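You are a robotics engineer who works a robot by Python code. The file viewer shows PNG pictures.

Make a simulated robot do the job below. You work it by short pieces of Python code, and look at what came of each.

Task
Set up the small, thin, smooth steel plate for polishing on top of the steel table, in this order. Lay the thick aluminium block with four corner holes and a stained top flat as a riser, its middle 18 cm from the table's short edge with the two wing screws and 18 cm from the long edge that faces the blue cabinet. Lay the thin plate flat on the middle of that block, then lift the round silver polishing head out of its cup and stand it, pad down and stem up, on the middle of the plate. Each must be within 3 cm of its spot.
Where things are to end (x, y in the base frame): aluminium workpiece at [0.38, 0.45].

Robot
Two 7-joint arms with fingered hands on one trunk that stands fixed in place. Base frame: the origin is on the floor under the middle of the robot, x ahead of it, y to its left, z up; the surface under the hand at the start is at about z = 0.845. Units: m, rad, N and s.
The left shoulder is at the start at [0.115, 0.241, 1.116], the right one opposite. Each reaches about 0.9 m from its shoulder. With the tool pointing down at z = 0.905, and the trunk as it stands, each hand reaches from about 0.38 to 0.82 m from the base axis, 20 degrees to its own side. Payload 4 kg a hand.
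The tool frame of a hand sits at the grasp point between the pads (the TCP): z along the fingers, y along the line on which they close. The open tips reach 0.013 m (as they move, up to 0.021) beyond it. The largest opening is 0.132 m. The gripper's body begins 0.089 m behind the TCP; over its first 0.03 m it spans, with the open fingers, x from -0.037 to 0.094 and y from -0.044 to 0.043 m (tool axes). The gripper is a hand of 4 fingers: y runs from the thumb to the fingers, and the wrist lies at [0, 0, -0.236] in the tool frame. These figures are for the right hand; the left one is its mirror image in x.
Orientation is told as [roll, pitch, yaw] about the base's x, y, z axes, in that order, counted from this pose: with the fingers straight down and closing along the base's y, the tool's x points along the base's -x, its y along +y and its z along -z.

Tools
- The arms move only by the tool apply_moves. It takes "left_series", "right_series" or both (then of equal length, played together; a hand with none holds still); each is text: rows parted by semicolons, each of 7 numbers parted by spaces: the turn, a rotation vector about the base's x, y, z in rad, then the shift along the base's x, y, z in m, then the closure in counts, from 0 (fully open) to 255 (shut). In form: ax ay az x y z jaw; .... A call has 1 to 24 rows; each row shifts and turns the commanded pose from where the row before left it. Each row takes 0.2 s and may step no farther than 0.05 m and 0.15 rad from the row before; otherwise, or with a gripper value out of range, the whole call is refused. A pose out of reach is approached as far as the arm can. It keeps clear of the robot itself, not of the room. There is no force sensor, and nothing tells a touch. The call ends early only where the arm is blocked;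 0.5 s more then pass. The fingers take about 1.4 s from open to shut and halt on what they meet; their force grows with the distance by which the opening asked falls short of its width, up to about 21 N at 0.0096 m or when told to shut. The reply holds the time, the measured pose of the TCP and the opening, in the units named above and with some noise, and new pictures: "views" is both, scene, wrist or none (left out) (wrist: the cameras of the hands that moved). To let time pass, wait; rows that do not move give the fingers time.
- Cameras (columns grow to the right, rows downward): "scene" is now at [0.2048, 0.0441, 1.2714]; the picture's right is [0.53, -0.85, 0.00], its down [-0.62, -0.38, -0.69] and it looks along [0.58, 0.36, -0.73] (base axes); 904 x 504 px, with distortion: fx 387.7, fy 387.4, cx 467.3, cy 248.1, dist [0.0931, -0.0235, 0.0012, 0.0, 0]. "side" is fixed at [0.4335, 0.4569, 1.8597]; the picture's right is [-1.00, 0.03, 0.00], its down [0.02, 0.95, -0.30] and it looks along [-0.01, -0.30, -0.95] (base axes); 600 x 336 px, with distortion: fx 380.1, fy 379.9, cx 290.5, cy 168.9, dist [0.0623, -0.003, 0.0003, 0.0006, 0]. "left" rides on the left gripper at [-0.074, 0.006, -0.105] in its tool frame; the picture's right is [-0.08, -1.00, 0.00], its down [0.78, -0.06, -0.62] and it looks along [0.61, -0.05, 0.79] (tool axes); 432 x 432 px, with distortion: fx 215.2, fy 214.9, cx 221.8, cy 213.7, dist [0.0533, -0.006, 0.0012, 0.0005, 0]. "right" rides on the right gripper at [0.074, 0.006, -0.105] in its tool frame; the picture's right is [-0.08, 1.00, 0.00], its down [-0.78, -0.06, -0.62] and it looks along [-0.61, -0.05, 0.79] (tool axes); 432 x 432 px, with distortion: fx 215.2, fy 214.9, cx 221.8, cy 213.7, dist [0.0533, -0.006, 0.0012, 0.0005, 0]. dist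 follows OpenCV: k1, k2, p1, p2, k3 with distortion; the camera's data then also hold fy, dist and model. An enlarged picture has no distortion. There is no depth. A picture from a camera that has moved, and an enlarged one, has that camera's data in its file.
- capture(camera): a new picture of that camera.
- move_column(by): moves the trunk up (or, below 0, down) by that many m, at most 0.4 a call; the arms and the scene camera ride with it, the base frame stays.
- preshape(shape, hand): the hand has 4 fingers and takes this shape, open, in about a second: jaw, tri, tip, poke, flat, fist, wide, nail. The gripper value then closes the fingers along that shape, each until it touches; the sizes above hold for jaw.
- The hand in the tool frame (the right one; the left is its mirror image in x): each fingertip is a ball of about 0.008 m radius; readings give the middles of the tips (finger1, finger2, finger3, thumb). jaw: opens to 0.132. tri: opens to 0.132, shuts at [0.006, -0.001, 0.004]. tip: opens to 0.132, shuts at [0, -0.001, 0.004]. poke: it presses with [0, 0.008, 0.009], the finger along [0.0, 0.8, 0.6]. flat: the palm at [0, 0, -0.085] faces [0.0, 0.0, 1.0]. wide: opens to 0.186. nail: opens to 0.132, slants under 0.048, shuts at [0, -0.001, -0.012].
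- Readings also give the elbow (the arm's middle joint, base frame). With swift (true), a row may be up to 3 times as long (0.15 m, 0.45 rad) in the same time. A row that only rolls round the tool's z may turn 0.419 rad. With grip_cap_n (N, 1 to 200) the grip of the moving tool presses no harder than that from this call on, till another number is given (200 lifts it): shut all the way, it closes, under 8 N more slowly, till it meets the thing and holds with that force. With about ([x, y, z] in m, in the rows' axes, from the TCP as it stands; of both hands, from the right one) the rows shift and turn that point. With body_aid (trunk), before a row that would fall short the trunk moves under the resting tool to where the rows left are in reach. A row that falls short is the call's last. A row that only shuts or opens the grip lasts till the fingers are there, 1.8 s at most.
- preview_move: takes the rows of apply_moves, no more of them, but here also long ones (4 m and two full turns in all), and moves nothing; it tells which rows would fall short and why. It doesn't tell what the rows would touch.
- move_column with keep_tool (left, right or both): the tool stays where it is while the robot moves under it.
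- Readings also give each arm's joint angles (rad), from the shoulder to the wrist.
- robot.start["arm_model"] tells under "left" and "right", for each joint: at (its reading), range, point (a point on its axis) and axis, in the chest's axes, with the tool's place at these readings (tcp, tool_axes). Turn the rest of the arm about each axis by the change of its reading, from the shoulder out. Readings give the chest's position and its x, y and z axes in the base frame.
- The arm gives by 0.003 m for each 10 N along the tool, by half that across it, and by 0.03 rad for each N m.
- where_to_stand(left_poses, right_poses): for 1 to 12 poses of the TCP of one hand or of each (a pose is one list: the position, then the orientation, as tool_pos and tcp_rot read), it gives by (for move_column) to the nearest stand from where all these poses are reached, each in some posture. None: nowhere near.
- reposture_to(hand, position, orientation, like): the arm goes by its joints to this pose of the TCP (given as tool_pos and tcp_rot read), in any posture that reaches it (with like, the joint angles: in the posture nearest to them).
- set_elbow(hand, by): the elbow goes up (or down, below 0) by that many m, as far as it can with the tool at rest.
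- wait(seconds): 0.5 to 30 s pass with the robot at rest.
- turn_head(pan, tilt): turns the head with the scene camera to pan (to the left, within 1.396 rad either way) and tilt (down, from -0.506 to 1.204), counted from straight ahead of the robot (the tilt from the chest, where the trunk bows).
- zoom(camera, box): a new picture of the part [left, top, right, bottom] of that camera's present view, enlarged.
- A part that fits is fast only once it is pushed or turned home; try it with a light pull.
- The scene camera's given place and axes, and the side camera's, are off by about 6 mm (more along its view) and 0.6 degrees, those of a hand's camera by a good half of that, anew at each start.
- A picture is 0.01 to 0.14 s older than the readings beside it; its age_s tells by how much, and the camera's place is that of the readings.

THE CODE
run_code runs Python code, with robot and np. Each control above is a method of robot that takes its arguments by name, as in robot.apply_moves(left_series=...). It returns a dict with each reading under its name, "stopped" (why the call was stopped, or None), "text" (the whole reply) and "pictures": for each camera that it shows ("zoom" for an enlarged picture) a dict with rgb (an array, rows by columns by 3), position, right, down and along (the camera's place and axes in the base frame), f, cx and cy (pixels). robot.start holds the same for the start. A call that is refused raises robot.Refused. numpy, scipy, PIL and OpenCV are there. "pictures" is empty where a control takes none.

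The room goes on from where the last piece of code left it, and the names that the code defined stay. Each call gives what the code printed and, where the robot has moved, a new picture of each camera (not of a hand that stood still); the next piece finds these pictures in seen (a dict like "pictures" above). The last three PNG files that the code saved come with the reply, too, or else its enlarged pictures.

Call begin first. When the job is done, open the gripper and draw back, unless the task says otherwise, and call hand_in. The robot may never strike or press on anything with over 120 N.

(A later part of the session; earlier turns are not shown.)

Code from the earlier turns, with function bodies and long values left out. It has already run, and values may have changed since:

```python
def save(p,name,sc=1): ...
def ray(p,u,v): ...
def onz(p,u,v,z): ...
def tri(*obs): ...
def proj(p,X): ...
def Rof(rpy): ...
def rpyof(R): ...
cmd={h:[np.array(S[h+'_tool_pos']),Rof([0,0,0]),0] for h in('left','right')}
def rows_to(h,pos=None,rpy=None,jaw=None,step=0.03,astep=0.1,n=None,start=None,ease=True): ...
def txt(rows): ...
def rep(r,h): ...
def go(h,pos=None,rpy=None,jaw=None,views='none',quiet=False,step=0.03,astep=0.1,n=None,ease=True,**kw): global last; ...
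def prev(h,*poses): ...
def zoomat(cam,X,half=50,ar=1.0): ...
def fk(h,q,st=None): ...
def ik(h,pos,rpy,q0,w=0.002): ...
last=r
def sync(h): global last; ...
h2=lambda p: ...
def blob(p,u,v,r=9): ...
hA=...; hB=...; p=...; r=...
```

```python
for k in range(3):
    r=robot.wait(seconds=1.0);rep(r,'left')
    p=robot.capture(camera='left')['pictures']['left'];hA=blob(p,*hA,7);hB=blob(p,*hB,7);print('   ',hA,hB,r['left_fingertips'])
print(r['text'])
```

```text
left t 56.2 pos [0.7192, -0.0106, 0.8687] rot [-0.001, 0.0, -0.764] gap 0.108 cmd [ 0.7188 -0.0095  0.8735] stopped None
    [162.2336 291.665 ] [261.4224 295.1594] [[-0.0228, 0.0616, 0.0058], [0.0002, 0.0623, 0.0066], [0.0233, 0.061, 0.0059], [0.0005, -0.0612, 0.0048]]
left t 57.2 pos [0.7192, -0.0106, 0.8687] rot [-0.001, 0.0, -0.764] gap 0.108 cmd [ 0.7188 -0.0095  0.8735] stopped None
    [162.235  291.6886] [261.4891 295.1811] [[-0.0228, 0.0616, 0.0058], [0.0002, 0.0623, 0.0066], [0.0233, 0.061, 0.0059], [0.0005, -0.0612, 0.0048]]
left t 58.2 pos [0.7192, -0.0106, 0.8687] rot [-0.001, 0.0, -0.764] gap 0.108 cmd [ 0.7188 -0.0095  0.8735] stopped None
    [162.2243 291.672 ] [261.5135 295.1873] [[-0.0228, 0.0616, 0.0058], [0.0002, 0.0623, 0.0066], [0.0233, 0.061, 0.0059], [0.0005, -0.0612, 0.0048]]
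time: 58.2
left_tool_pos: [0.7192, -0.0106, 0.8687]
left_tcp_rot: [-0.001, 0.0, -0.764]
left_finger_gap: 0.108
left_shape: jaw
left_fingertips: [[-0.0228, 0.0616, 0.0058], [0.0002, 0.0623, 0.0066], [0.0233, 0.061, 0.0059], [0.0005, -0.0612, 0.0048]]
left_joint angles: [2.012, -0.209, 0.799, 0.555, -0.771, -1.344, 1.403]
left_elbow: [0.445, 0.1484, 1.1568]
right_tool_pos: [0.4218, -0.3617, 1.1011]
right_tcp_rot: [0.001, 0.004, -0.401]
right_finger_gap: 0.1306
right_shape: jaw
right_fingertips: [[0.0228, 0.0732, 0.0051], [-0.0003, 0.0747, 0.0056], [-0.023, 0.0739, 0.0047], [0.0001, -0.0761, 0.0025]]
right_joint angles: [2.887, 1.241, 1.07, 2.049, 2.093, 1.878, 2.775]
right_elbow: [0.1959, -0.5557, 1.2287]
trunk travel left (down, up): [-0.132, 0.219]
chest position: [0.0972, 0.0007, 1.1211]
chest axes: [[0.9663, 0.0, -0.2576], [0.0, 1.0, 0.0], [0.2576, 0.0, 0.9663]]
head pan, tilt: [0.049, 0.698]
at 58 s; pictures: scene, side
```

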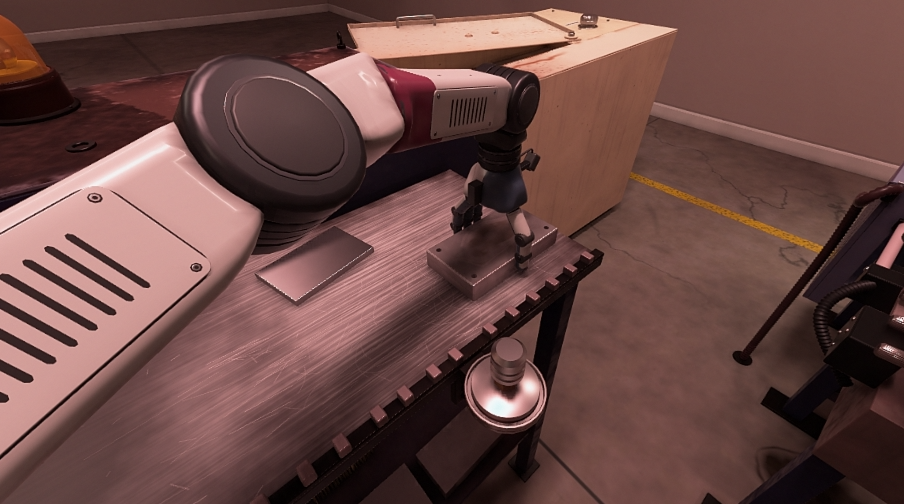

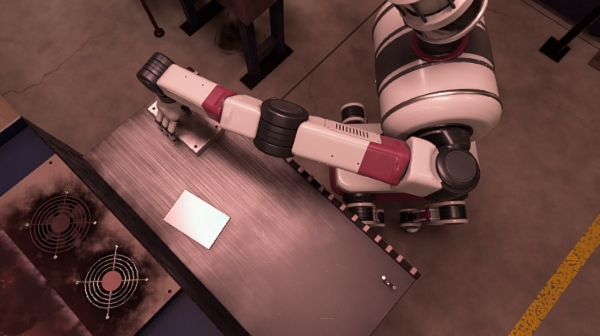

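```python
BX=np.array([0.7188,-0.0095]);BY=-0.765
def holes():
    p=robot.capture(camera='left')['pictures']['left']
    out=[]
    for X in ([0.6875,0.0765,0.88],[0.633,0.020,0.88]):
        u,v=proj(p,X);b_=blob(p,u,v,8);b_=blob(p,*b_,7);out.append(b_)
    return np.round(np.concatenate(out),1)
def pulltest(n=4,dz=0.003):
    z0=last['left_tool_pos'][2];c0=cmd['left'][0][2]
    print('start',holes(),last['left_finger_gap'],last['left_fingertips'])
    for k in range(n):
        go('left',cmd['left'][0]+[0,0,dz],n=1,quiet=True);r=robot.wait(seconds=0.6)
        print('cmd up %.1f rose %.1f'%((cmd['left'][0][2]-c0)*1e3,(r['left_tool_pos'][2]-z0)*1e3),r['left_finger_gap'],holes(),r['chest axes'][2][0])
go('left',cmd['left'][0]-[0,0,0.004],n=1)
go('left',jaw=15,n=1)
sync('left')
go('left',[*BX,0.872],[0,0,BY],n=2)
go('left',jaw=255,n=1)
last=robot.wait(seconds=1.5)
za=zoomat('scene',[0.7195,-0.008,0.87],50,1.5)
pulltest(3)
```

```text
left t 58.8 pos [0.7193, -0.0105, 0.8683] rot [0.0, -0.002, -0.764] gap 0.108 cmd [ 0.7188 -0.0095  0.8695] stopped None
left t 60.3 pos [0.7191, -0.0092, 0.8683] rot [-0.001, -0.002, -0.764] gap 0.1229 cmd [ 0.7188 -0.0095  0.8695] stopped None
left t 61.6 pos [0.7165, -0.0084, 0.8737] rot [0.006, 0.005, -0.765] gap 0.1236 cmd [ 0.7188 -0.0095  0.872 ] stopped None
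left t 63.5 pos [0.7165, -0.0086, 0.874] rot [0.004, 0.005, -0.765] gap 0.109 cmd [ 0.7188 -0.0095  0.872 ] stopped None
start [162.5 283.5 259.6 287.5] 0.1085 [[-0.0228, 0.0625, 0.0057], [-0.0004, 0.0633, 0.0067], [0.0229, 0.0618, 0.0047], [0.0, -0.0603, 0.0036]]
cmd up 3.0 rose 0.3 0.1084 [162.9 283.1 259.8 286.9] 0.2567
cmd up 6.0 rose 0.0 0.1081 [163.5 282.5 260.1 286.2] 0.2575
cmd up 9.0 rose 2.5 0.1081 [164.3 279.8 259.7 283.6] 0.2574
at 68 s; pictures: scene, left, side, 108_zoom.png
```

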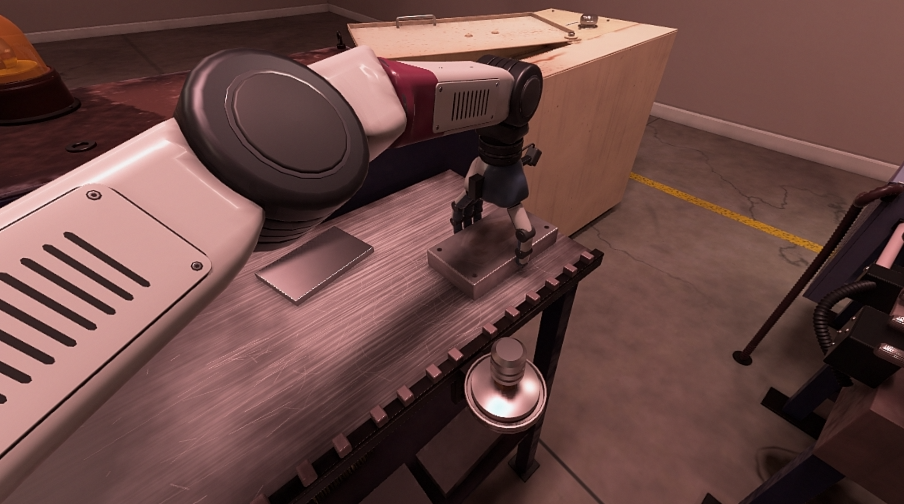

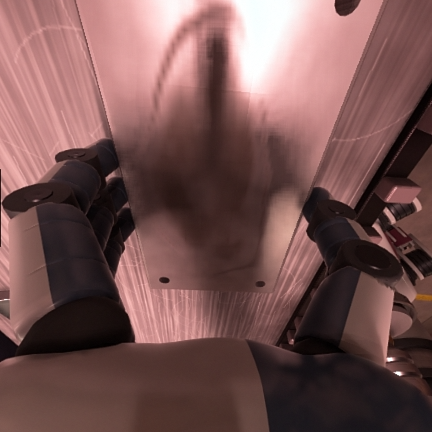

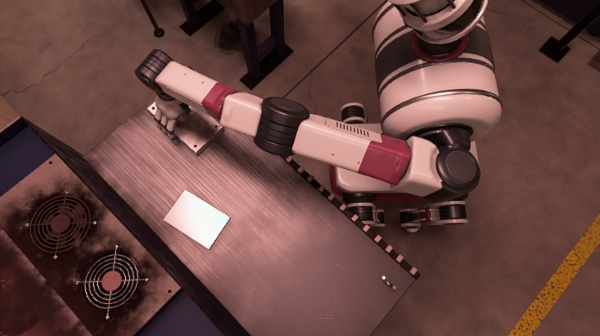

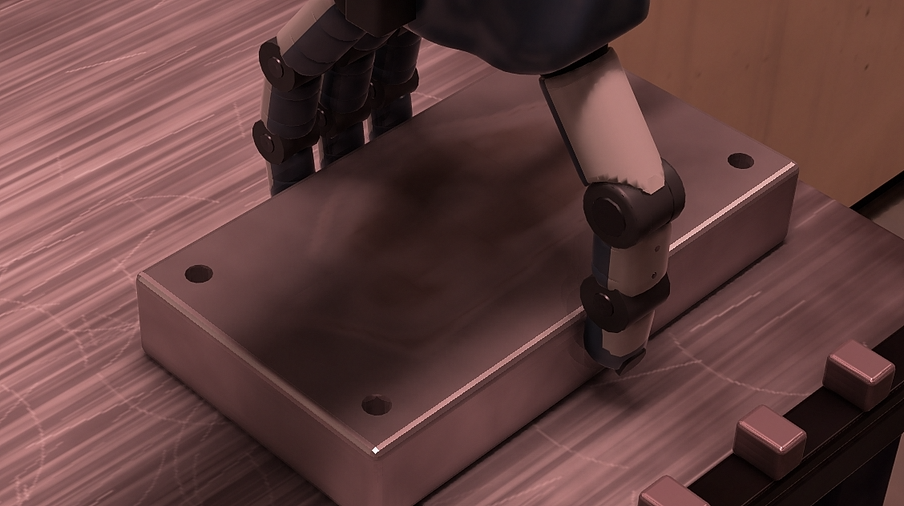

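```python
go('left',cmd['left'][0]-[0,0,0.005],n=1)
go('left',jaw=0,n=1)
go('left',[*BX,0.92],step=0.015)
r=robot.preshape(shape='wide',hand='left');print(r['left_fingertips'],r['left_finger_gap'])
go('left',jaw=70,n=1);print(last['left_fingertips'])
z=zoomat('scene',[0.7195,-0.008,0.9],60,1.5)
```

```text
left t 68.9 pos [0.7178, -0.0098, 0.8759] rot [0.004, 0.003, -0.766] gap 0.1081 cmd [ 0.7188 -0.0095  0.876 ] stopped None
left t 70.4 pos [0.7176, -0.0106, 0.8769] rot [0.003, 0.008, -0.765] gap 0.1314 cmd [ 0.7188 -0.0095  0.876 ] stopped None
left t 71.9 pos [0.7165, -0.0091, 0.9214] rot [0.003, 0.006, -0.766] gap 0.1315 cmd [ 0.7188 -0.0095  0.92  ] stopped None
[[-0.0229, 0.1011, -0.0116], [0.0007, 0.1011, -0.0121], [0.0238, 0.0994, -0.0107], [0.0002, -0.1008, -0.0149]] 0.1835
left t 74.2 pos [0.7165, -0.009, 0.9213] rot [0.003, 0.006, -0.766] gap 0.1352 cmd [ 0.7188 -0.0095  0.92  ] stopped None
[[-0.023, 0.0754, 0.0046], [-0.0003, 0.076, 0.005], [0.0232, 0.0752, 0.0046], [0.0001, -0.0767, 0.0027]]
at 74 s; pictures: scene, left, side, 126_zoom.png
```

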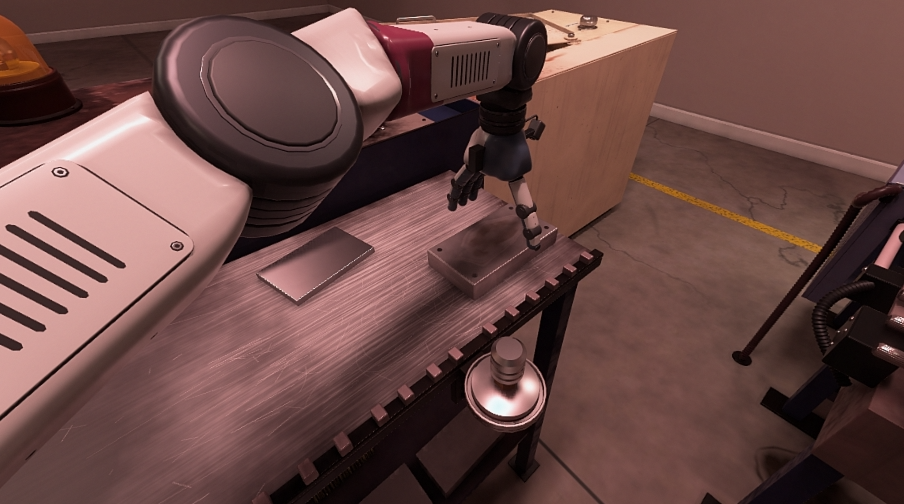

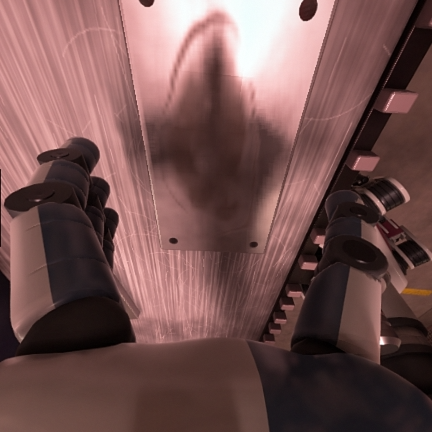

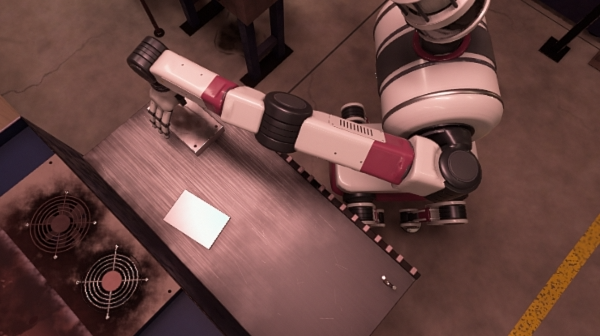

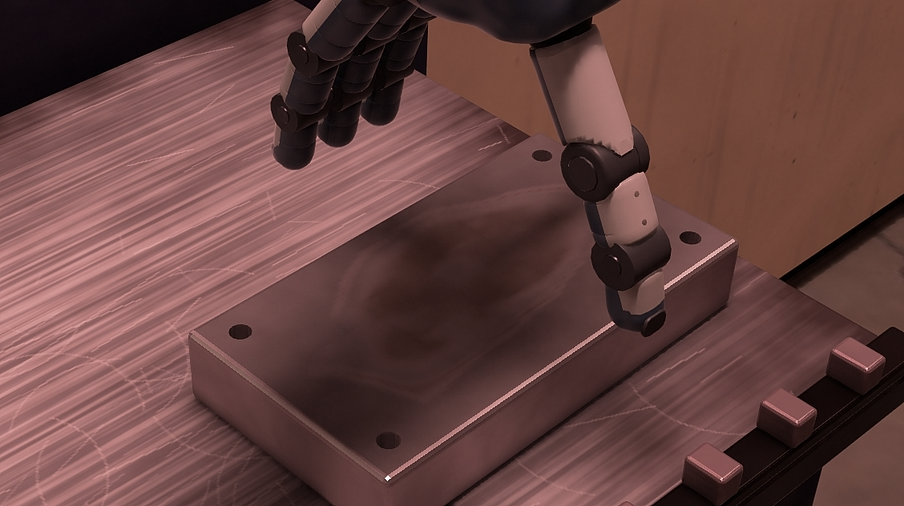

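```python
sync('left')
go('left',[0.7195,-0.0095,0.866],[0,0,BY],step=0.012)
go('left',jaw=255,n=1,grip_cap_n=200)
last=robot.wait(seconds=1.5)
pulltest(4)
za=zoomat('scene',[0.7195,-0.008,0.87],50,1.5)
```

```text
left t 76.3 pos [0.7198, -0.0109, 0.8664] rot [-0.002, -0.001, -0.766] gap 0.1351 cmd [ 0.7195 -0.0095  0.866 ] stopped None
left t 78.2 pos [0.7197, -0.0113, 0.8663] rot [-0.002, -0.001, -0.766] gap 0.1092 cmd [ 0.7195 -0.0095  0.866 ] stopped None
start [161.8 294.2 262.  297.1] 0.1069 [[-0.0234, 0.0618, 0.0059], [-0.0003, 0.0619, 0.006], [0.0235, 0.0624, 0.0047], [0.0, -0.0602, 0.0044]]
cmd up 3.0 rose 0.4 0.1069 [162.  293.8 262.  296.7] 0.2535
cmd up 6.0 rose 1.9 0.1068 [162.7 293.  262.1 295.9] 0.2541
cmd up 9.0 rose 3.3 0.1067 [163.2 291.  261.8 294.1] 0.2542
cmd up 12.0 rose 6.9 0.1067 [164.4 286.7 261.1 289.9] 0.2541
at 84 s; pictures: scene, left, side, 146_zoom.png
```

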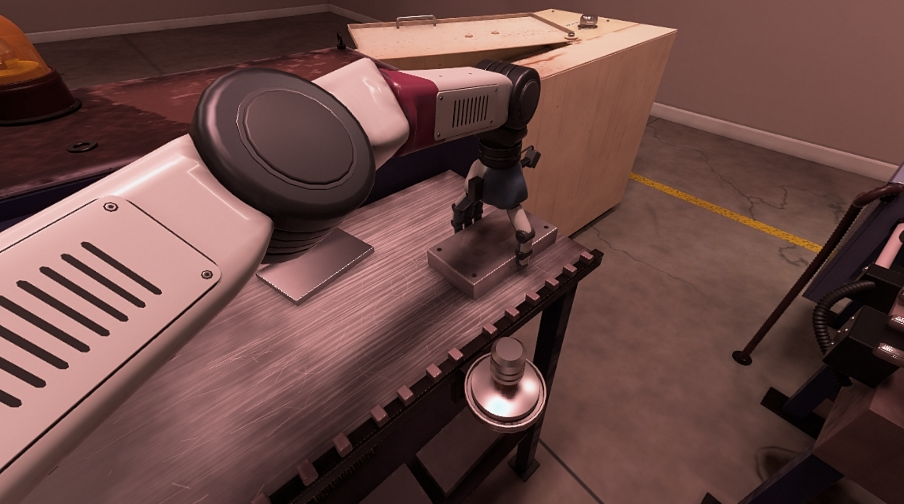

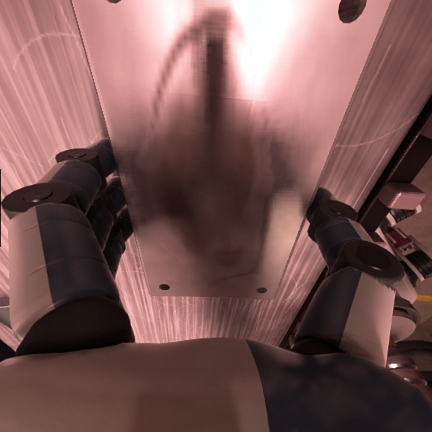

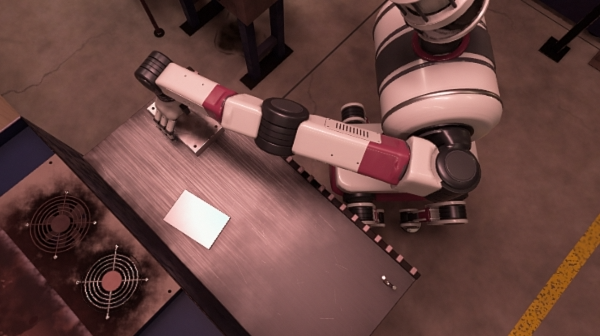

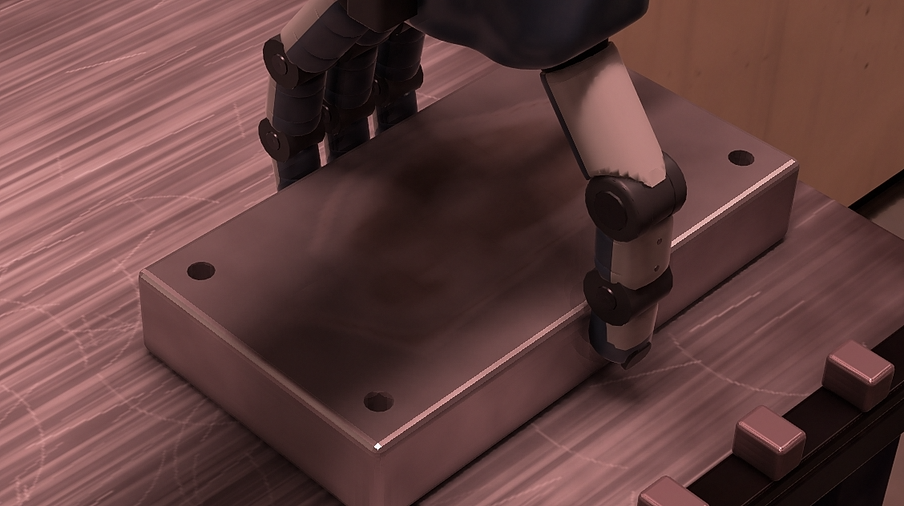

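```python
go('left',cmd['left'][0]-[0,0,0.005],n=1)
go('left',jaw=70,n=1)
sync('left')
go('left',[0.7195,-0.0095,0.866],[0,0,BY],n=2)
go('left',jaw=255,n=1)
zs=robot.zoom(camera='side',box=[160,160,460,336])['pictures']['zoom']
sd=robot.capture(camera='side')['pictures']['side']
for u,v in [(188,70),(418,274),(85,158),(250,335),(368,335)]: print(onz(sd,u,v,0.845))
Y=[0,0,BY]
prev('left',([0.58,0.135,0.866],Y),([0.43,0.29,0.866],Y),([0.38,0.45,0.866],Y),([0.38,0.45,1.05],Y))
```

```text
left t 84.6 pos [0.7208, -0.0108, 0.873] rot [-0.002, -0.003, -0.765] gap 0.1067 cmd [ 0.7195 -0.0095  0.873 ] stopped None
left t 86.2 pos [0.7205, -0.0106, 0.8713] rot [-0.005, -0.002, -0.765] gap 0.1328 cmd [ 0.7195 -0.0095  0.873 ] stopped None
left t 87.5 pos [0.7183, -0.0089, 0.8677] rot [-0.005, -0.002, -0.765] gap 0.133 cmd [ 0.7195 -0.0095  0.866 ] stopped None
left t 89.4 pos [0.7181, -0.0088, 0.8679] rot [-0.005, -0.002, -0.765] gap 0.1075 cmd [ 0.7195 -0.0095  0.866 ] stopped None
[ 0.7272 -0.1866  0.845 ]
[0.108  0.4246 0.845 ]
[0.9955 0.0888 0.845 ]
[0.5348 0.5569 0.845 ]
[0.2481 0.5636 0.845 ]
every row is in reach
left fingertips at the last pose, as now bent (base frame): [[0.439, 0.479, 1.046], [0.422, 0.494, 1.047], [0.405, 0.51, 1.047], [0.337, 0.406, 1.046]]
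at 89 s; pictures: scene, left, side, 153_zoom.png
```

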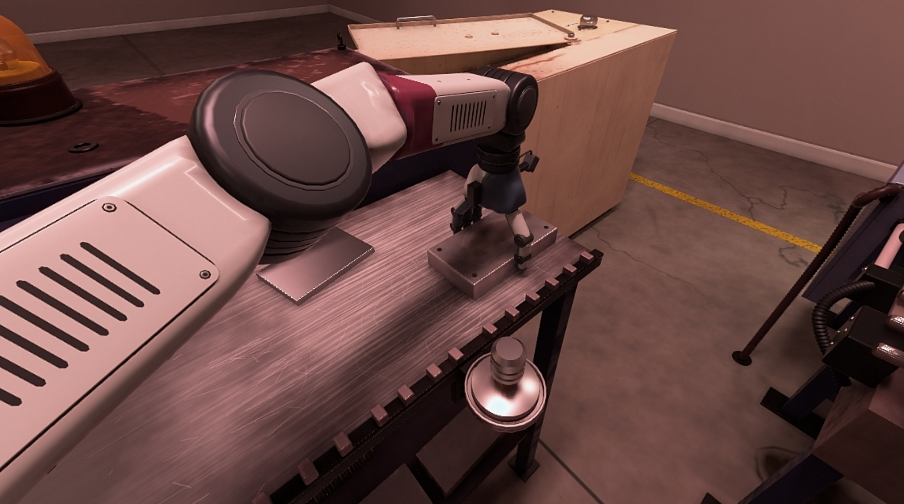

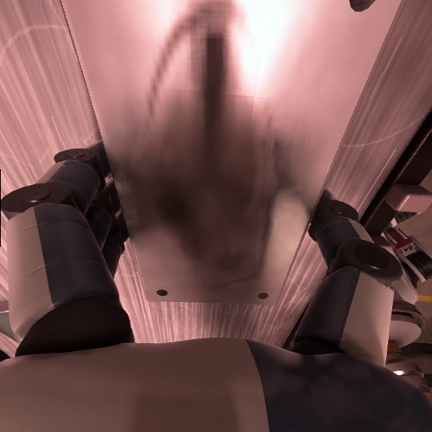

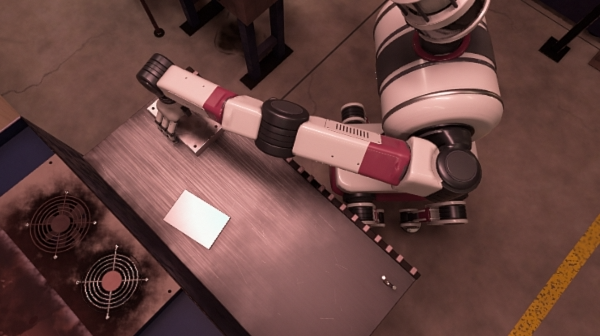

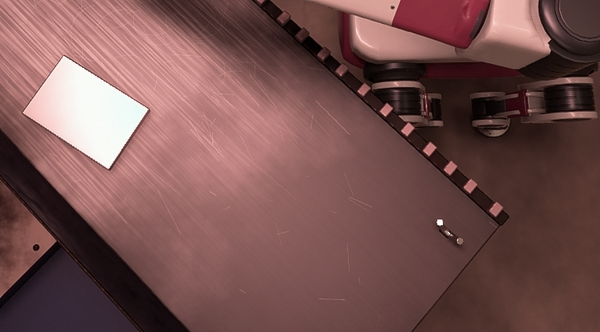

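```python
U=np.array([-0.712,0.702,0]);V=np.array([0.702,0.712,0])
P0=np.array([0.7195,-0.0095,0.868])
def wh():
    p=robot.capture(camera='left')['pictures']['left']
    global hA,hB
    hA=blob(p,*blob(p,*hA,9),7);hB=blob(p,*blob(p,*hB,9),7);print('  holes',hA,hB)
hA=np.array([162,293]);hB=np.array([263,296]);wh()
go('left',P0+0.05*U,step=0.006);wh()
```

```text
holes [161.9703 292.3407] [262.3801 295.4276]
left t 92.0 pos [0.6841, 0.0249, 0.8667] rot [-0.003, 0.001, -0.769] gap 0.1063 cmd [0.6839 0.0256 0.868 ] stopped None
  holes [162.3875 291.6404] [263.0969 294.8029]
at 92 s; pictures: scene, left, side
```

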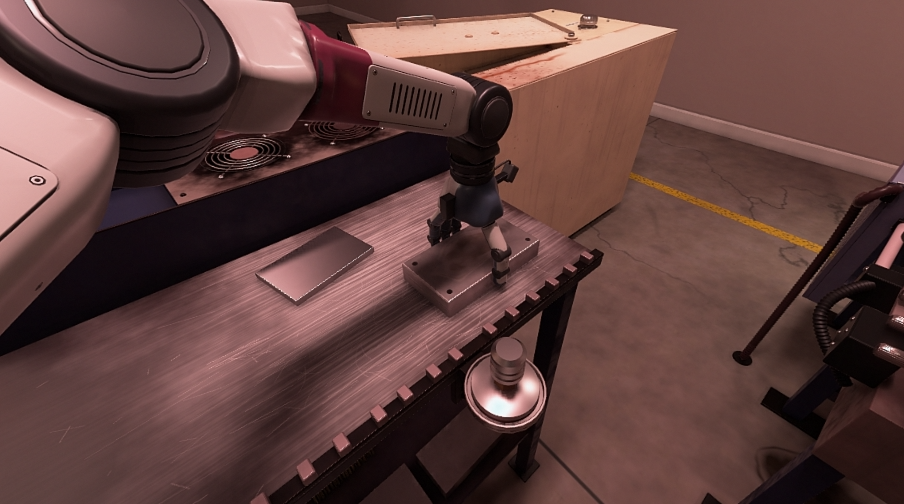

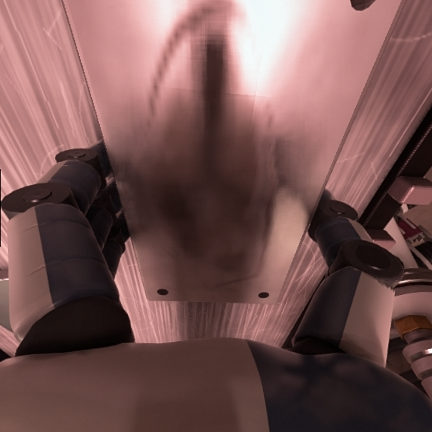

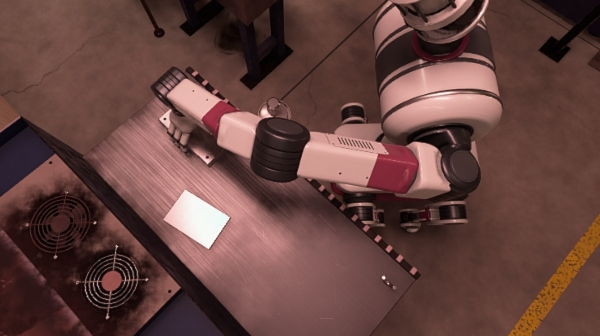

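```python
go('left',P0+0.20*U,step=0.01);wh()
r=robot.turn_head(pan=0.55,tilt=0.85)
go('left',P0+0.40*U+0.004*V,step=0.01);wh()
print(last['left_joint angles'],last['left_elbow'])
```

```text
left t 95.7 pos [0.5755, 0.1301, 0.8669] rot [-0.003, -0.001, -0.769] gap 0.1063 cmd [0.5771 0.1309 0.868 ] stopped None
  holes [162.0286 291.4117] [263.0787 294.672 ]
left t 101.8 pos [0.4383, 0.2731, 0.8674] rot [0.002, -0.002, -0.769] gap 0.1066 cmd [0.4375 0.2741 0.868 ] stopped None
  holes [162.5694 290.5057] [263.2696 293.9641]
[2.81, 0.714, 0.309, 2.313, -1.272, -0.799, 1.822] [0.2905, 0.4603, 1.3181]
at 102 s; pictures: scene, left, side
```

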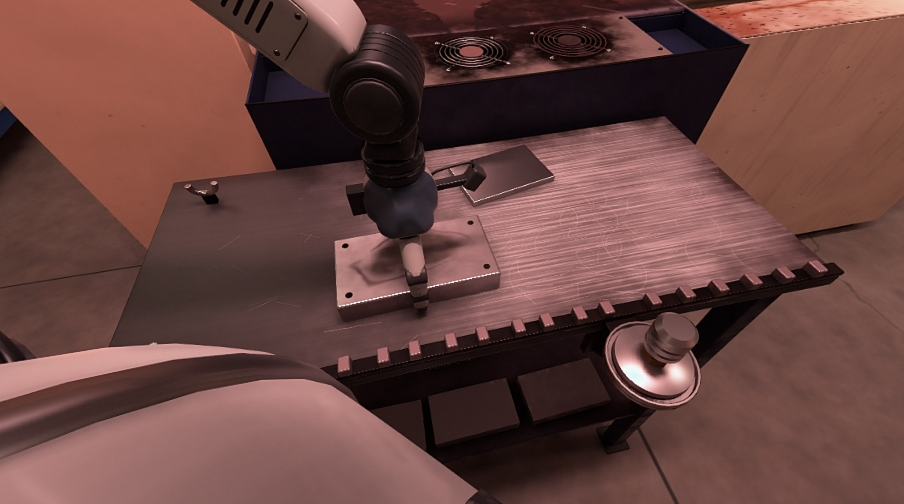

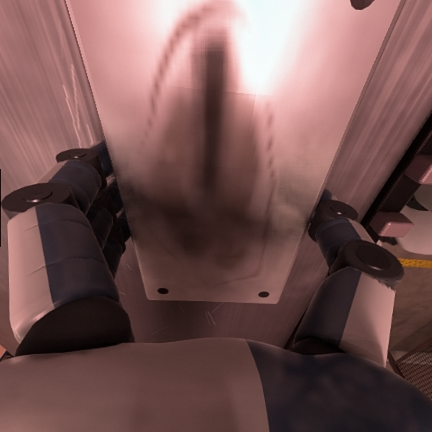

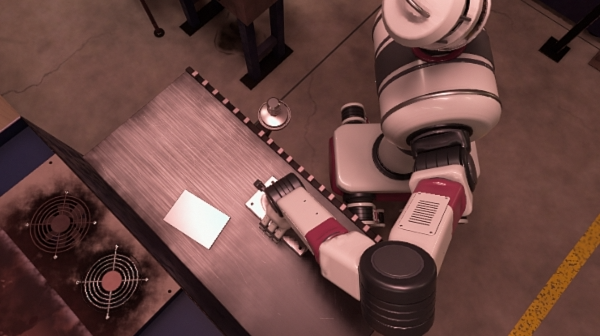

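```python
go('left',[0.381,0.450,0.868],[0,0,-0.775],step=0.01);wh()
print(last['left_joint angles'],last['left_elbow'],last['left_fingertips'])
p=robot.capture(camera='left')['pictures']['left']
A_,B_=onz(p,*hA,0.88),onz(p,*hB,0.88);dv=(A_-B_)/np.linalg.norm(A_-B_);print(A_,B_,(A_+B_)/2-0.083*np.array([-dv[1],dv[0],0]))
```

```text
left t 106.5 pos [0.3794, 0.4505, 0.869] rot [0.003, 0.0, -0.777] gap 0.1065 cmd [0.381 0.45  0.868] stopped None
  holes [163.2889 289.4551] [263.7247 293.2484]
[2.707, 1.813, 0.778, 2.264, -1.676, -1.74, 1.314] [0.0934, 0.5821, 1.0523] [[-0.0229, 0.0614, 0.0055], [-0.0005, 0.0598, 0.0063], [0.022, 0.0596, 0.0069], [0.0004, -0.0622, 0.0049]]
[0.354  0.5288 0.88  ] [0.3018 0.4743 0.88  ] [0.3879 0.4442 0.88  ]
at 106 s; pictures: scene, left, side
```

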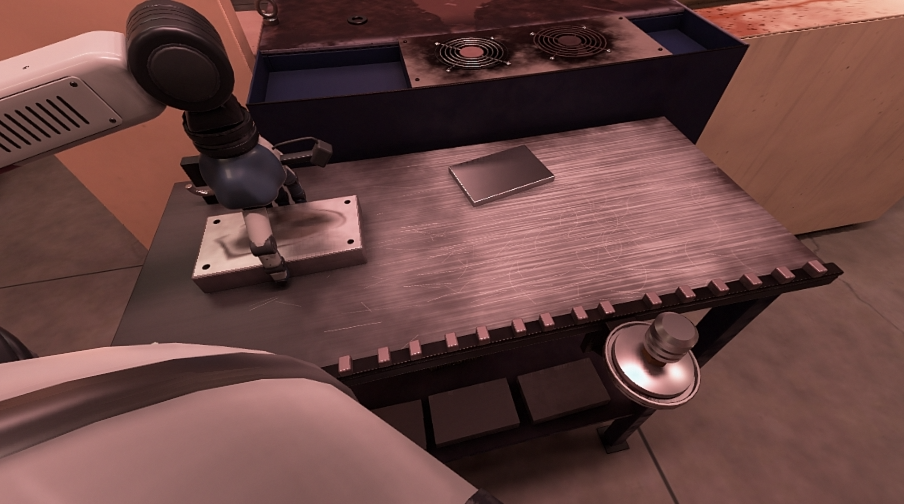

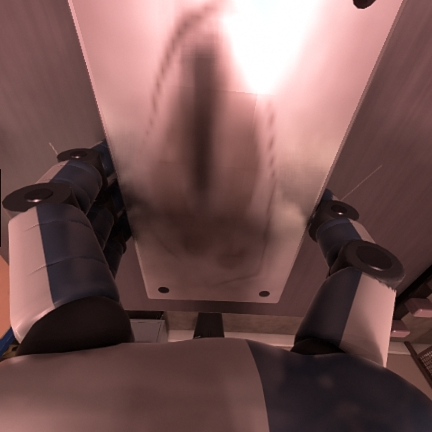

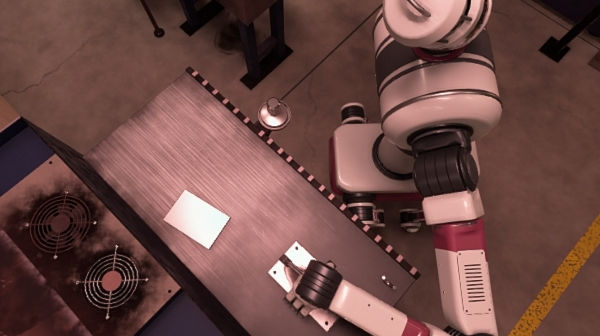

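```python
p=seen['scene'];print(np.mean([onz(p,*x,0.883) for x in [(216,221),(347,202),(351,241),(206,267)]],0))
go('left',cmd['left'][0]+0.005*U,step=0.003)
go('left',jaw=70,n=1)
go('left',cmd['left'][0]+[0,0,0.09],step=0.015)
r=robot.preshape(shape='jaw',hand='left');cmd['left'][2]=0
prev('left',([0.45,0.40,0.99],[0,0,-0.7]),([0.679,0.273,0.99],[0,0,-0.57]),([0.679,0.273,0.86],[0,0,-0.57]))
go('left',[0.42,0.41,1.0],[0,0,-0.775])
print(last['left_joint angles'],last['left_elbow'])
lb3=zoomat('left',[0.38,0.45,0.88],110);save(lb3,'lb3.png',2)
```

```text
[0.3889 0.4453 0.883 ]
left t 107.3 pos [0.3753, 0.4547, 0.8685] rot [0.003, 0.003, -0.775] gap 0.1065 cmd [0.3774 0.4535 0.868 ] stopped None
left t 108.6 pos [0.376, 0.4539, 0.8697] rot [0.001, 0.003, -0.776] gap 0.1338 cmd [0.3774 0.4535 0.868 ] stopped None
left t 110.6 pos [0.376, 0.4544, 0.9592] rot [0.001, 0.002, -0.776] gap 0.1342 cmd [0.3774 0.4535 0.958 ] stopped None
every row is in reach
left fingertips at the last pose, as now bent (base frame): [[0.737, 0.324, 0.857], [0.718, 0.336, 0.857], [0.698, 0.349, 0.857], [0.637, 0.21, 0.857]]
left t 112.9 pos [0.4185, 0.4106, 1.0017] rot [0.0, 0.003, -0.775] gap 0.1315 cmd [0.42 0.41 1.  ] stopped None
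[2.635, 1.48, 1.11, 2.149, -1.321, -1.827, 1.48] [0.1612, 0.5787, 1.1535]
at 113 s; pictures: scene, left, side, lb3.png
```

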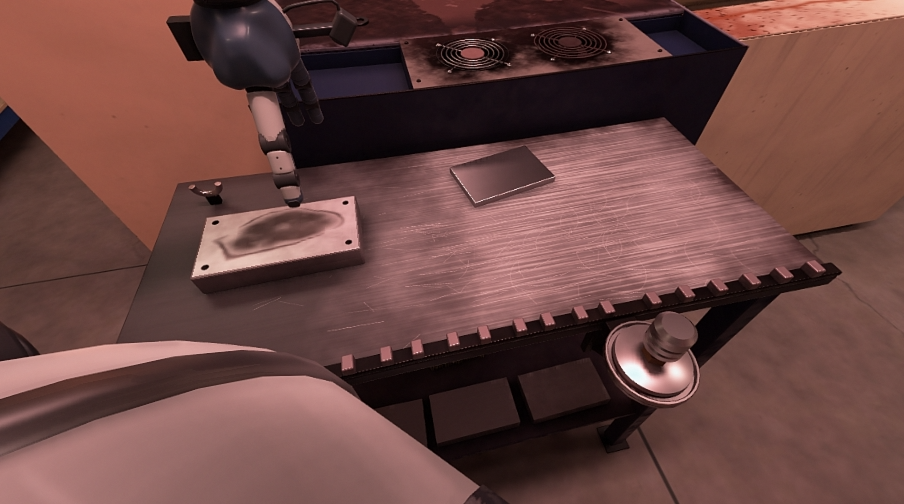

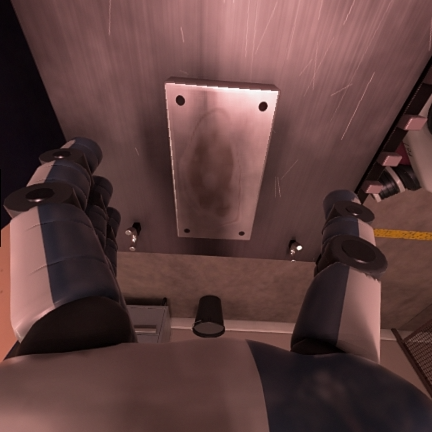

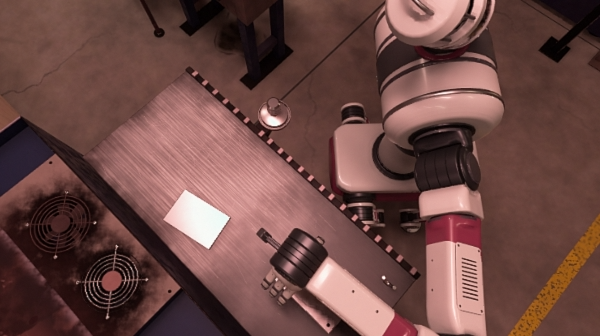

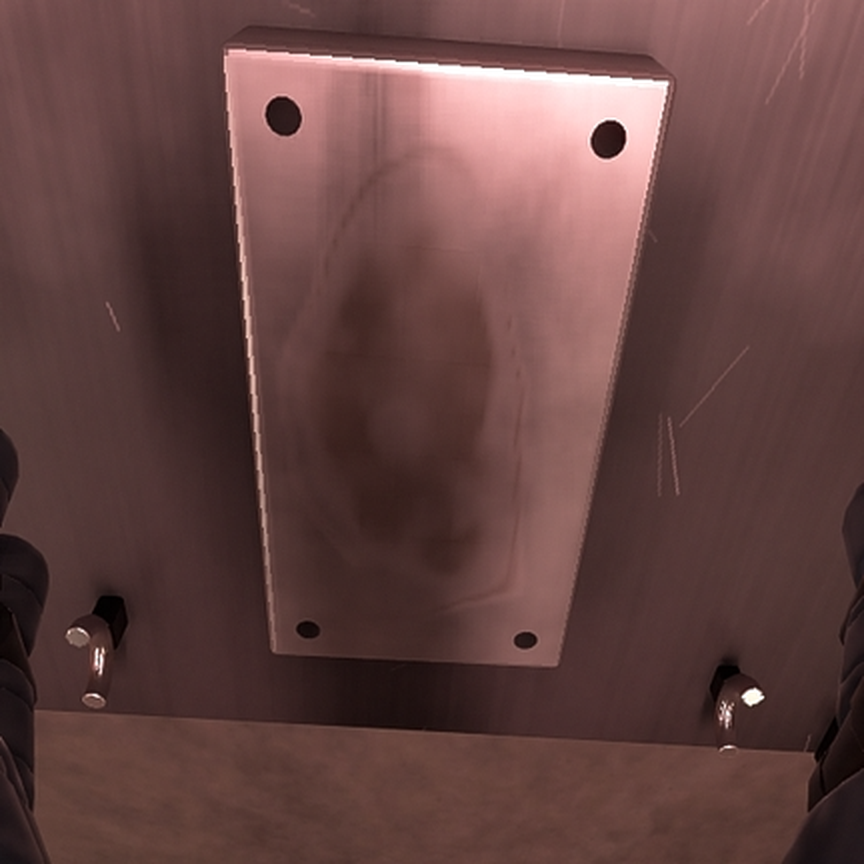

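```python
Hs=np.array([onz(lb3,*h2(x),0.88) for x in [(283,116),(608,138),(525,640),(308,629)]]);print(Hs,Hs.mean(0))
go('left',[0.55,0.33,1.0],[0,0,-0.57])
sync('left')
go('left',[0.679,0.273,1.0],[0,0,-0.57])
robot.wait(seconds=0.5)
v1=zoomat('left',[0.679,0.273,0.857],108);save(v1,'v1.png',2)
print(last['left_joint angles'],[l for l in last['text'].split('\n') if 'allow' in l])
prev('left',([0.679,0.273,1.0],[0,0,1.0]),([0.679,0.273,1.0],[0,0,2.57]))
```

```text
[[0.4676 0.4217 0.88  ]
 [0.4137 0.3648 0.88  ]
 [0.2926 0.4803 0.88  ]
 [0.3469 0.537  0.88  ]] [0.3802 0.451  0.88  ]
left t 115.7 pos [0.5485, 0.331, 1.0005] rot [0.003, 0.001, -0.567] gap 0.1315 cmd [0.55 0.33 1.  ] stopped None
left t 118.6 pos [0.6785, 0.2736, 1.0022] rot [0.005, 0.001, -0.567] gap 0.1315 cmd [0.679 0.273 1.   ] stopped None
[2.251, 0.597, 1.161, 1.213, -1.192, -1.553, 1.543] ["left joints allow a turn about the tool's z of: [4.538, -1.571]"]
left hand would fall short: row 2 (row 2: the arm would meet the robot's body; short by 0.0 m and 0.698 rad; another posture of the arm reaches the last pose; with body_aid the robot looks for a place from which the rows are in reach)
left fingertips at the last pose, as now bent (base frame): [[0.62, 0.223, 0.996], [0.639, 0.211, 0.996], [0.658, 0.198, 0.996], [0.72, 0.336, 0.997]]
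at 119 s; pictures: scene, left, side, v1.png
```

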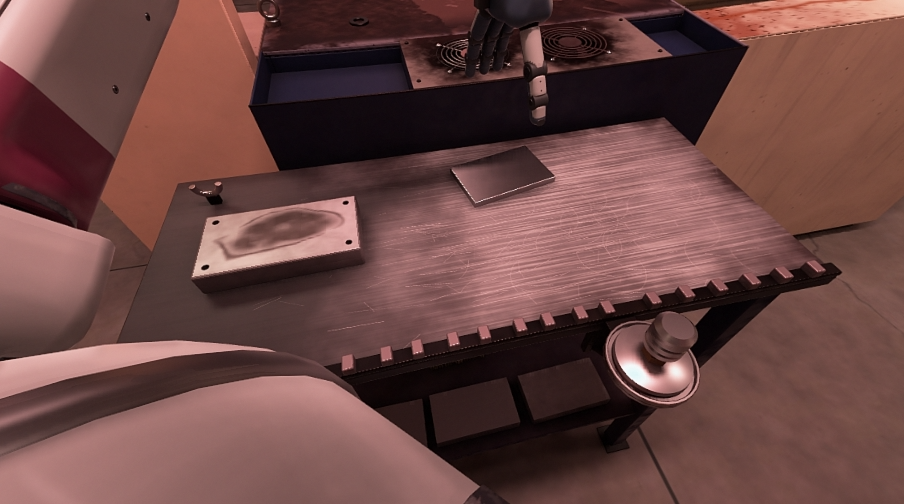

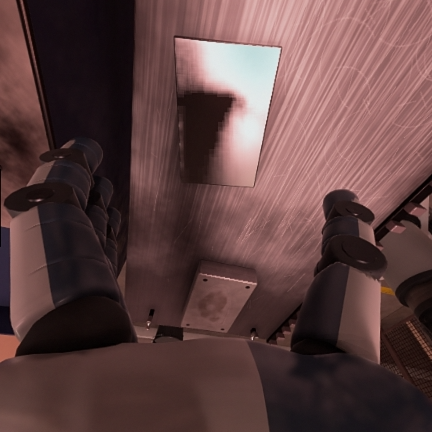

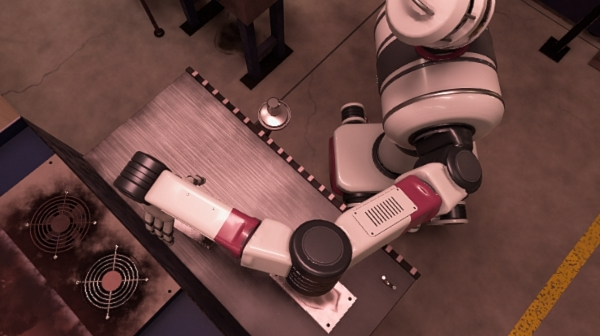

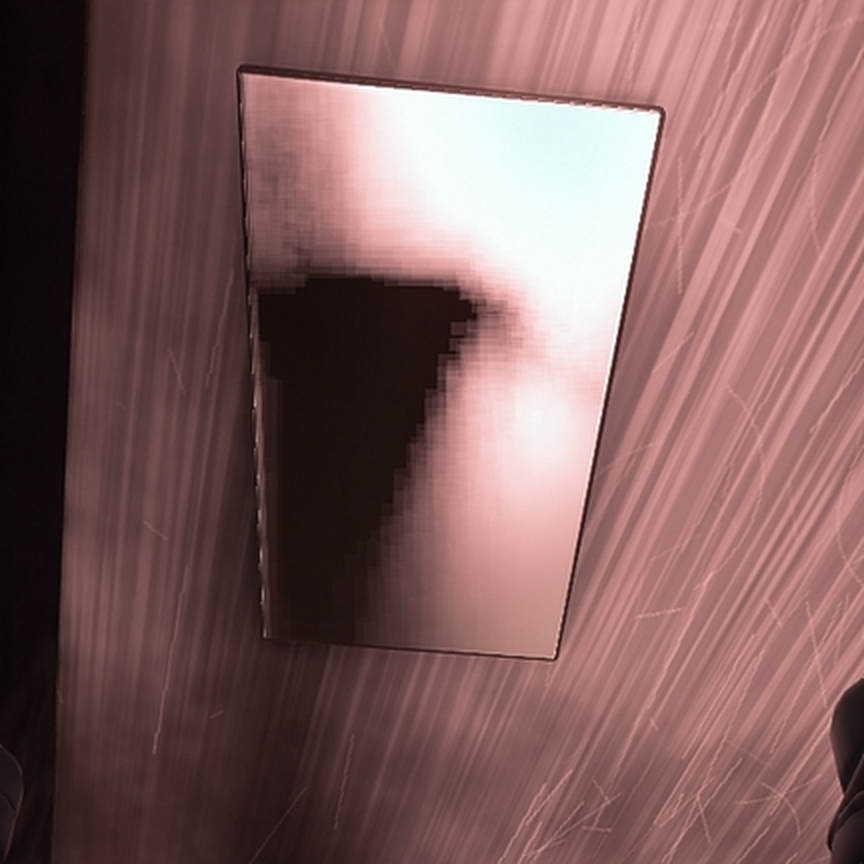

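```python
r=prev('left',([0.679,0.273,1.0],[0,0,-2.14]),([0.679,0.273,1.0],[0,0,-3.71]))
if 'every row' in r['text']:
    go('left',None,[0,0,-2.14],astep=0.14)
    v3=zoomat('left',[0.679,0.273,0.857],108);save(v3,'v3.png',2)
    go('left',None,[0,0,-3.71],astep=0.14)
    robot.wait(seconds=0.5)
    v2=zoomat('left',[0.679,0.273,0.857],108);save(v2,'v2.png',2)
```

```text
every row is in reach
left fingertips at the last pose, as now bent (base frame): [[0.62, 0.223, 0.996], [0.639, 0.211, 0.996], [0.659, 0.198, 0.996], [0.72, 0.336, 0.997]]
left t 122.4 pos [0.6801, 0.2722, 1.0007] rot [0.002, 0.0, -2.14] gap 0.1315 cmd [0.679 0.273 1.   ] stopped None
left t 125.6 pos [0.6786, 0.2737, 1.001] rot [0.006, -0.002, 2.576] gap 0.1315 cmd [0.679 0.273 1.   ] stopped None
at 126 s; pictures: scene, left, side, v3.png, v2.png
```

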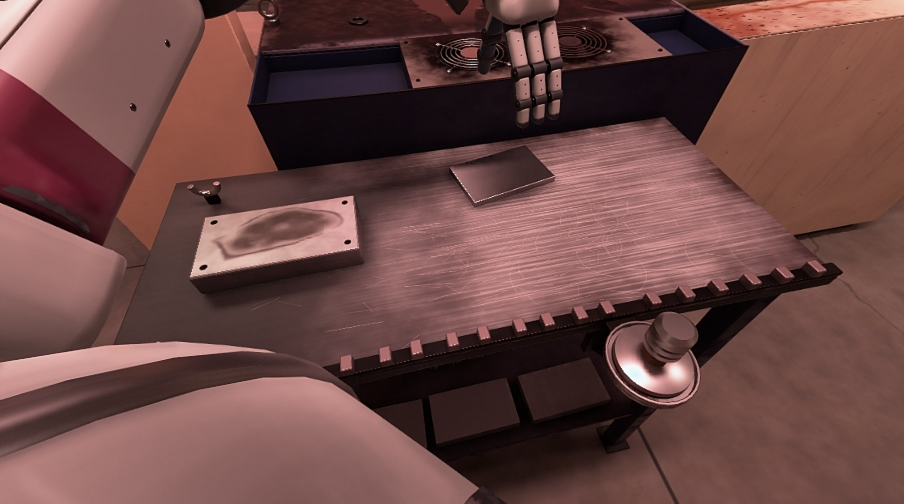

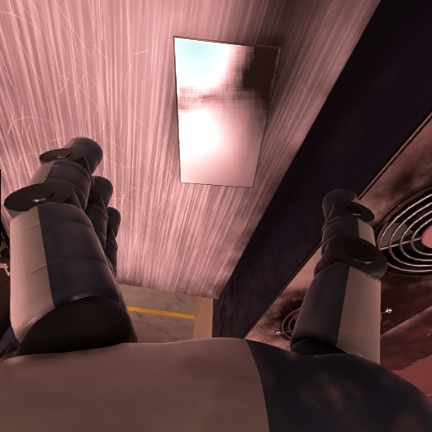

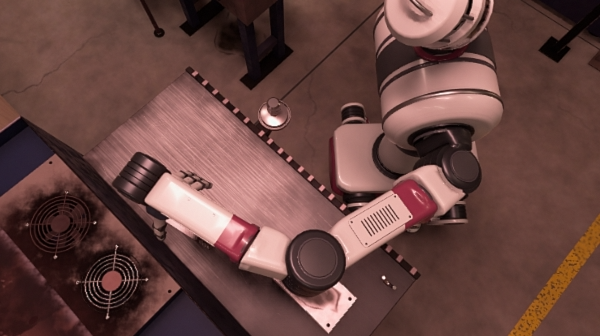

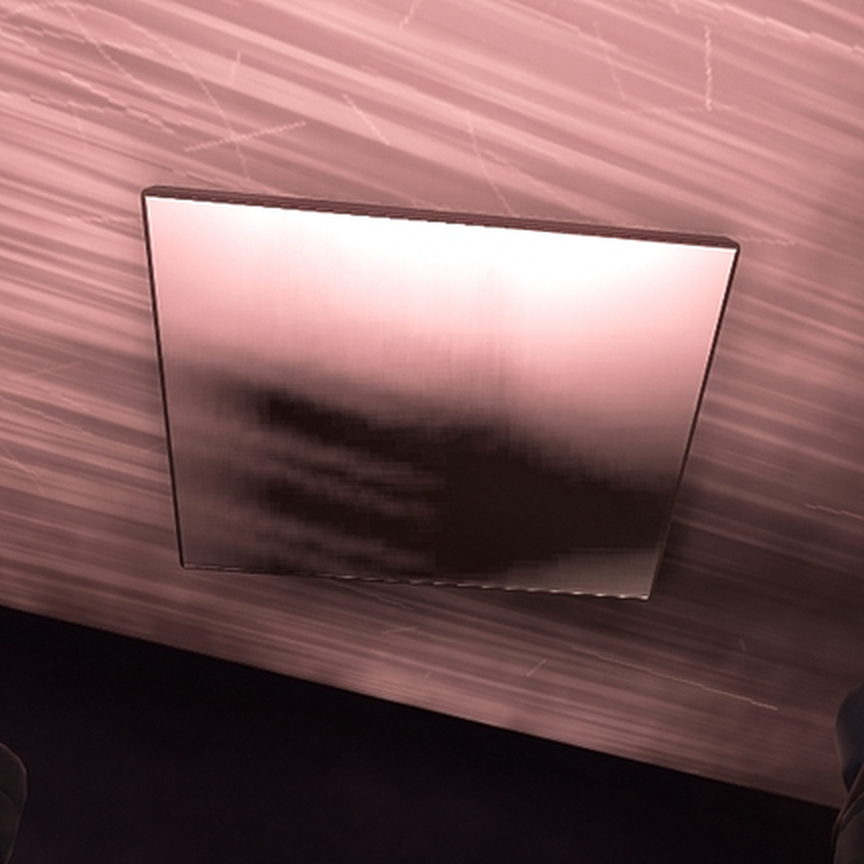

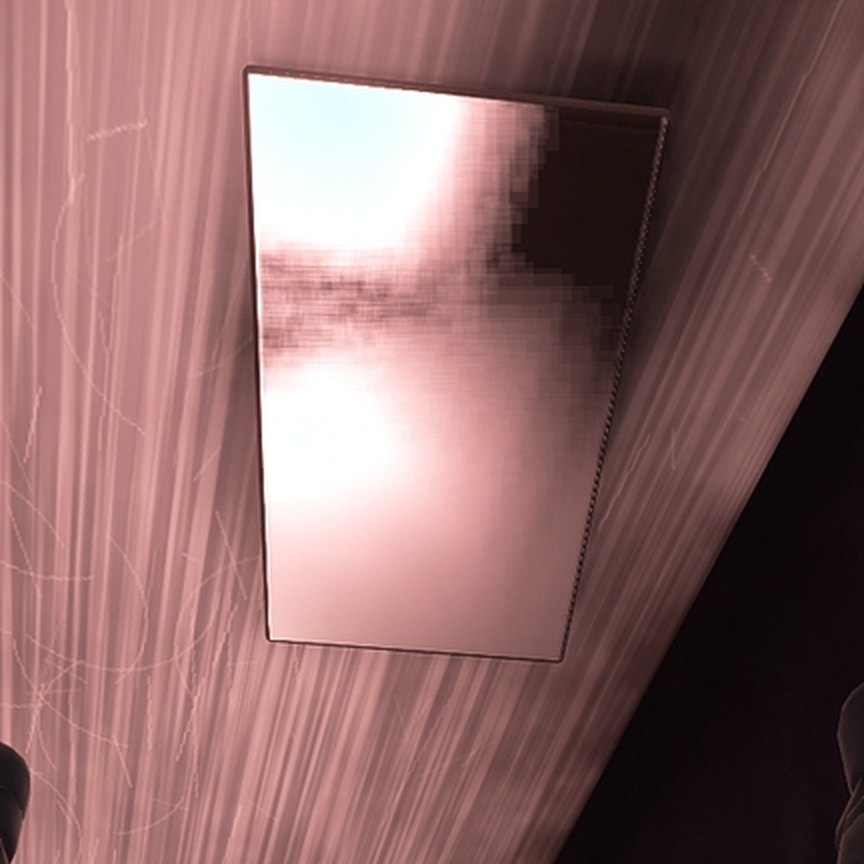

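```python
obs={'v1':(v1,[(265,637),(242,72),(660,112),(555,657)]),'v2':(v2,[(665,115),(561,659),(270,639),(248,73)]),'v3':(v3,[(647,597),(183,565),(146,197),(736,249)])}
for z in (0.853,0.857,0.861):
  for k,(p,cs) in obs.items():
    P=np.array([onz(p,*h2(l),z) for l in cs]);print(z,k,P.mean(0),'%.4f %.4f %.4f'%(np.linalg.norm(P[0]-P[1]),np.linalg.norm(P[0]-P[3]),np.arctan2(*(P[1]+P[2]-P[0]-P[3])[1::-1])))
go('left',None,[0,0,-2.14],astep=0.14)
go('left',None,[0,0,-0.57],astep=0.14)
go('left',jaw=62,n=1);print(last['left_fingertips'])
go('left',jaw=30,n=1);print(last['left_fingertips'])
```

```text
0.853 v1 [0.6791 0.2746 0.853 ] 0.1463 0.0966 -0.5681
0.853 v2 [0.6796 0.2726 0.853 ] 0.1461 0.0957 -0.5658
0.853 v3 [0.6801 0.2735 0.853 ] 0.1462 0.0963 -0.5661
0.857 v1 [0.6801 0.2741 0.857 ] 0.1439 0.0950 -0.5681
0.857 v2 [0.6786 0.2732 0.857 ] 0.1438 0.0942 -0.5658
0.857 v3 [0.6796 0.2725 0.857 ] 0.1439 0.0948 -0.5661
0.861 v1 [0.6812 0.2735 0.861 ] 0.1416 0.0935 -0.5681
0.861 v2 [0.6776 0.2738 0.861 ] 0.1415 0.0927 -0.5658
0.861 v3 [0.679  0.2715 0.861 ] 0.1416 0.0933 -0.5661
left t 129.1 pos [0.6788, 0.2737, 1.0012] rot [-0.002, 0.003, -2.138] gap 0.1315 cmd [0.679 0.273 1.   ] stopped None
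left t 132.4 pos [0.6789, 0.2728, 1.0004] rot [-0.001, 0.001, -0.57] gap 0.1315 cmd [0.679 0.273 1.   ] stopped None
left t 133.9 pos [0.6792, 0.273, 1.0001] rot [-0.001, 0.001, -0.572] gap 0.0996 cmd [0.679 0.273 1.   ] stopped None
[[-0.0229, 0.0583, 0.0062], [0.0, 0.0571, 0.0051], [0.0236, 0.0562, 0.0065], [0.0003, -0.059, 0.004]]
left t 134.7 pos [0.6792, 0.273, 1.0001] rot [-0.001, 0.001, -0.572] gap 0.1163 cmd [0.679 0.273 1.   ] stopped None
[[-0.0233, 0.0664, 0.0069], [-0.0002, 0.0652, 0.0058], [0.0229, 0.0665, 0.0052], [-0.0005, -0.0674, 0.0036]]
at 135 s; pictures: scene, left, side
```

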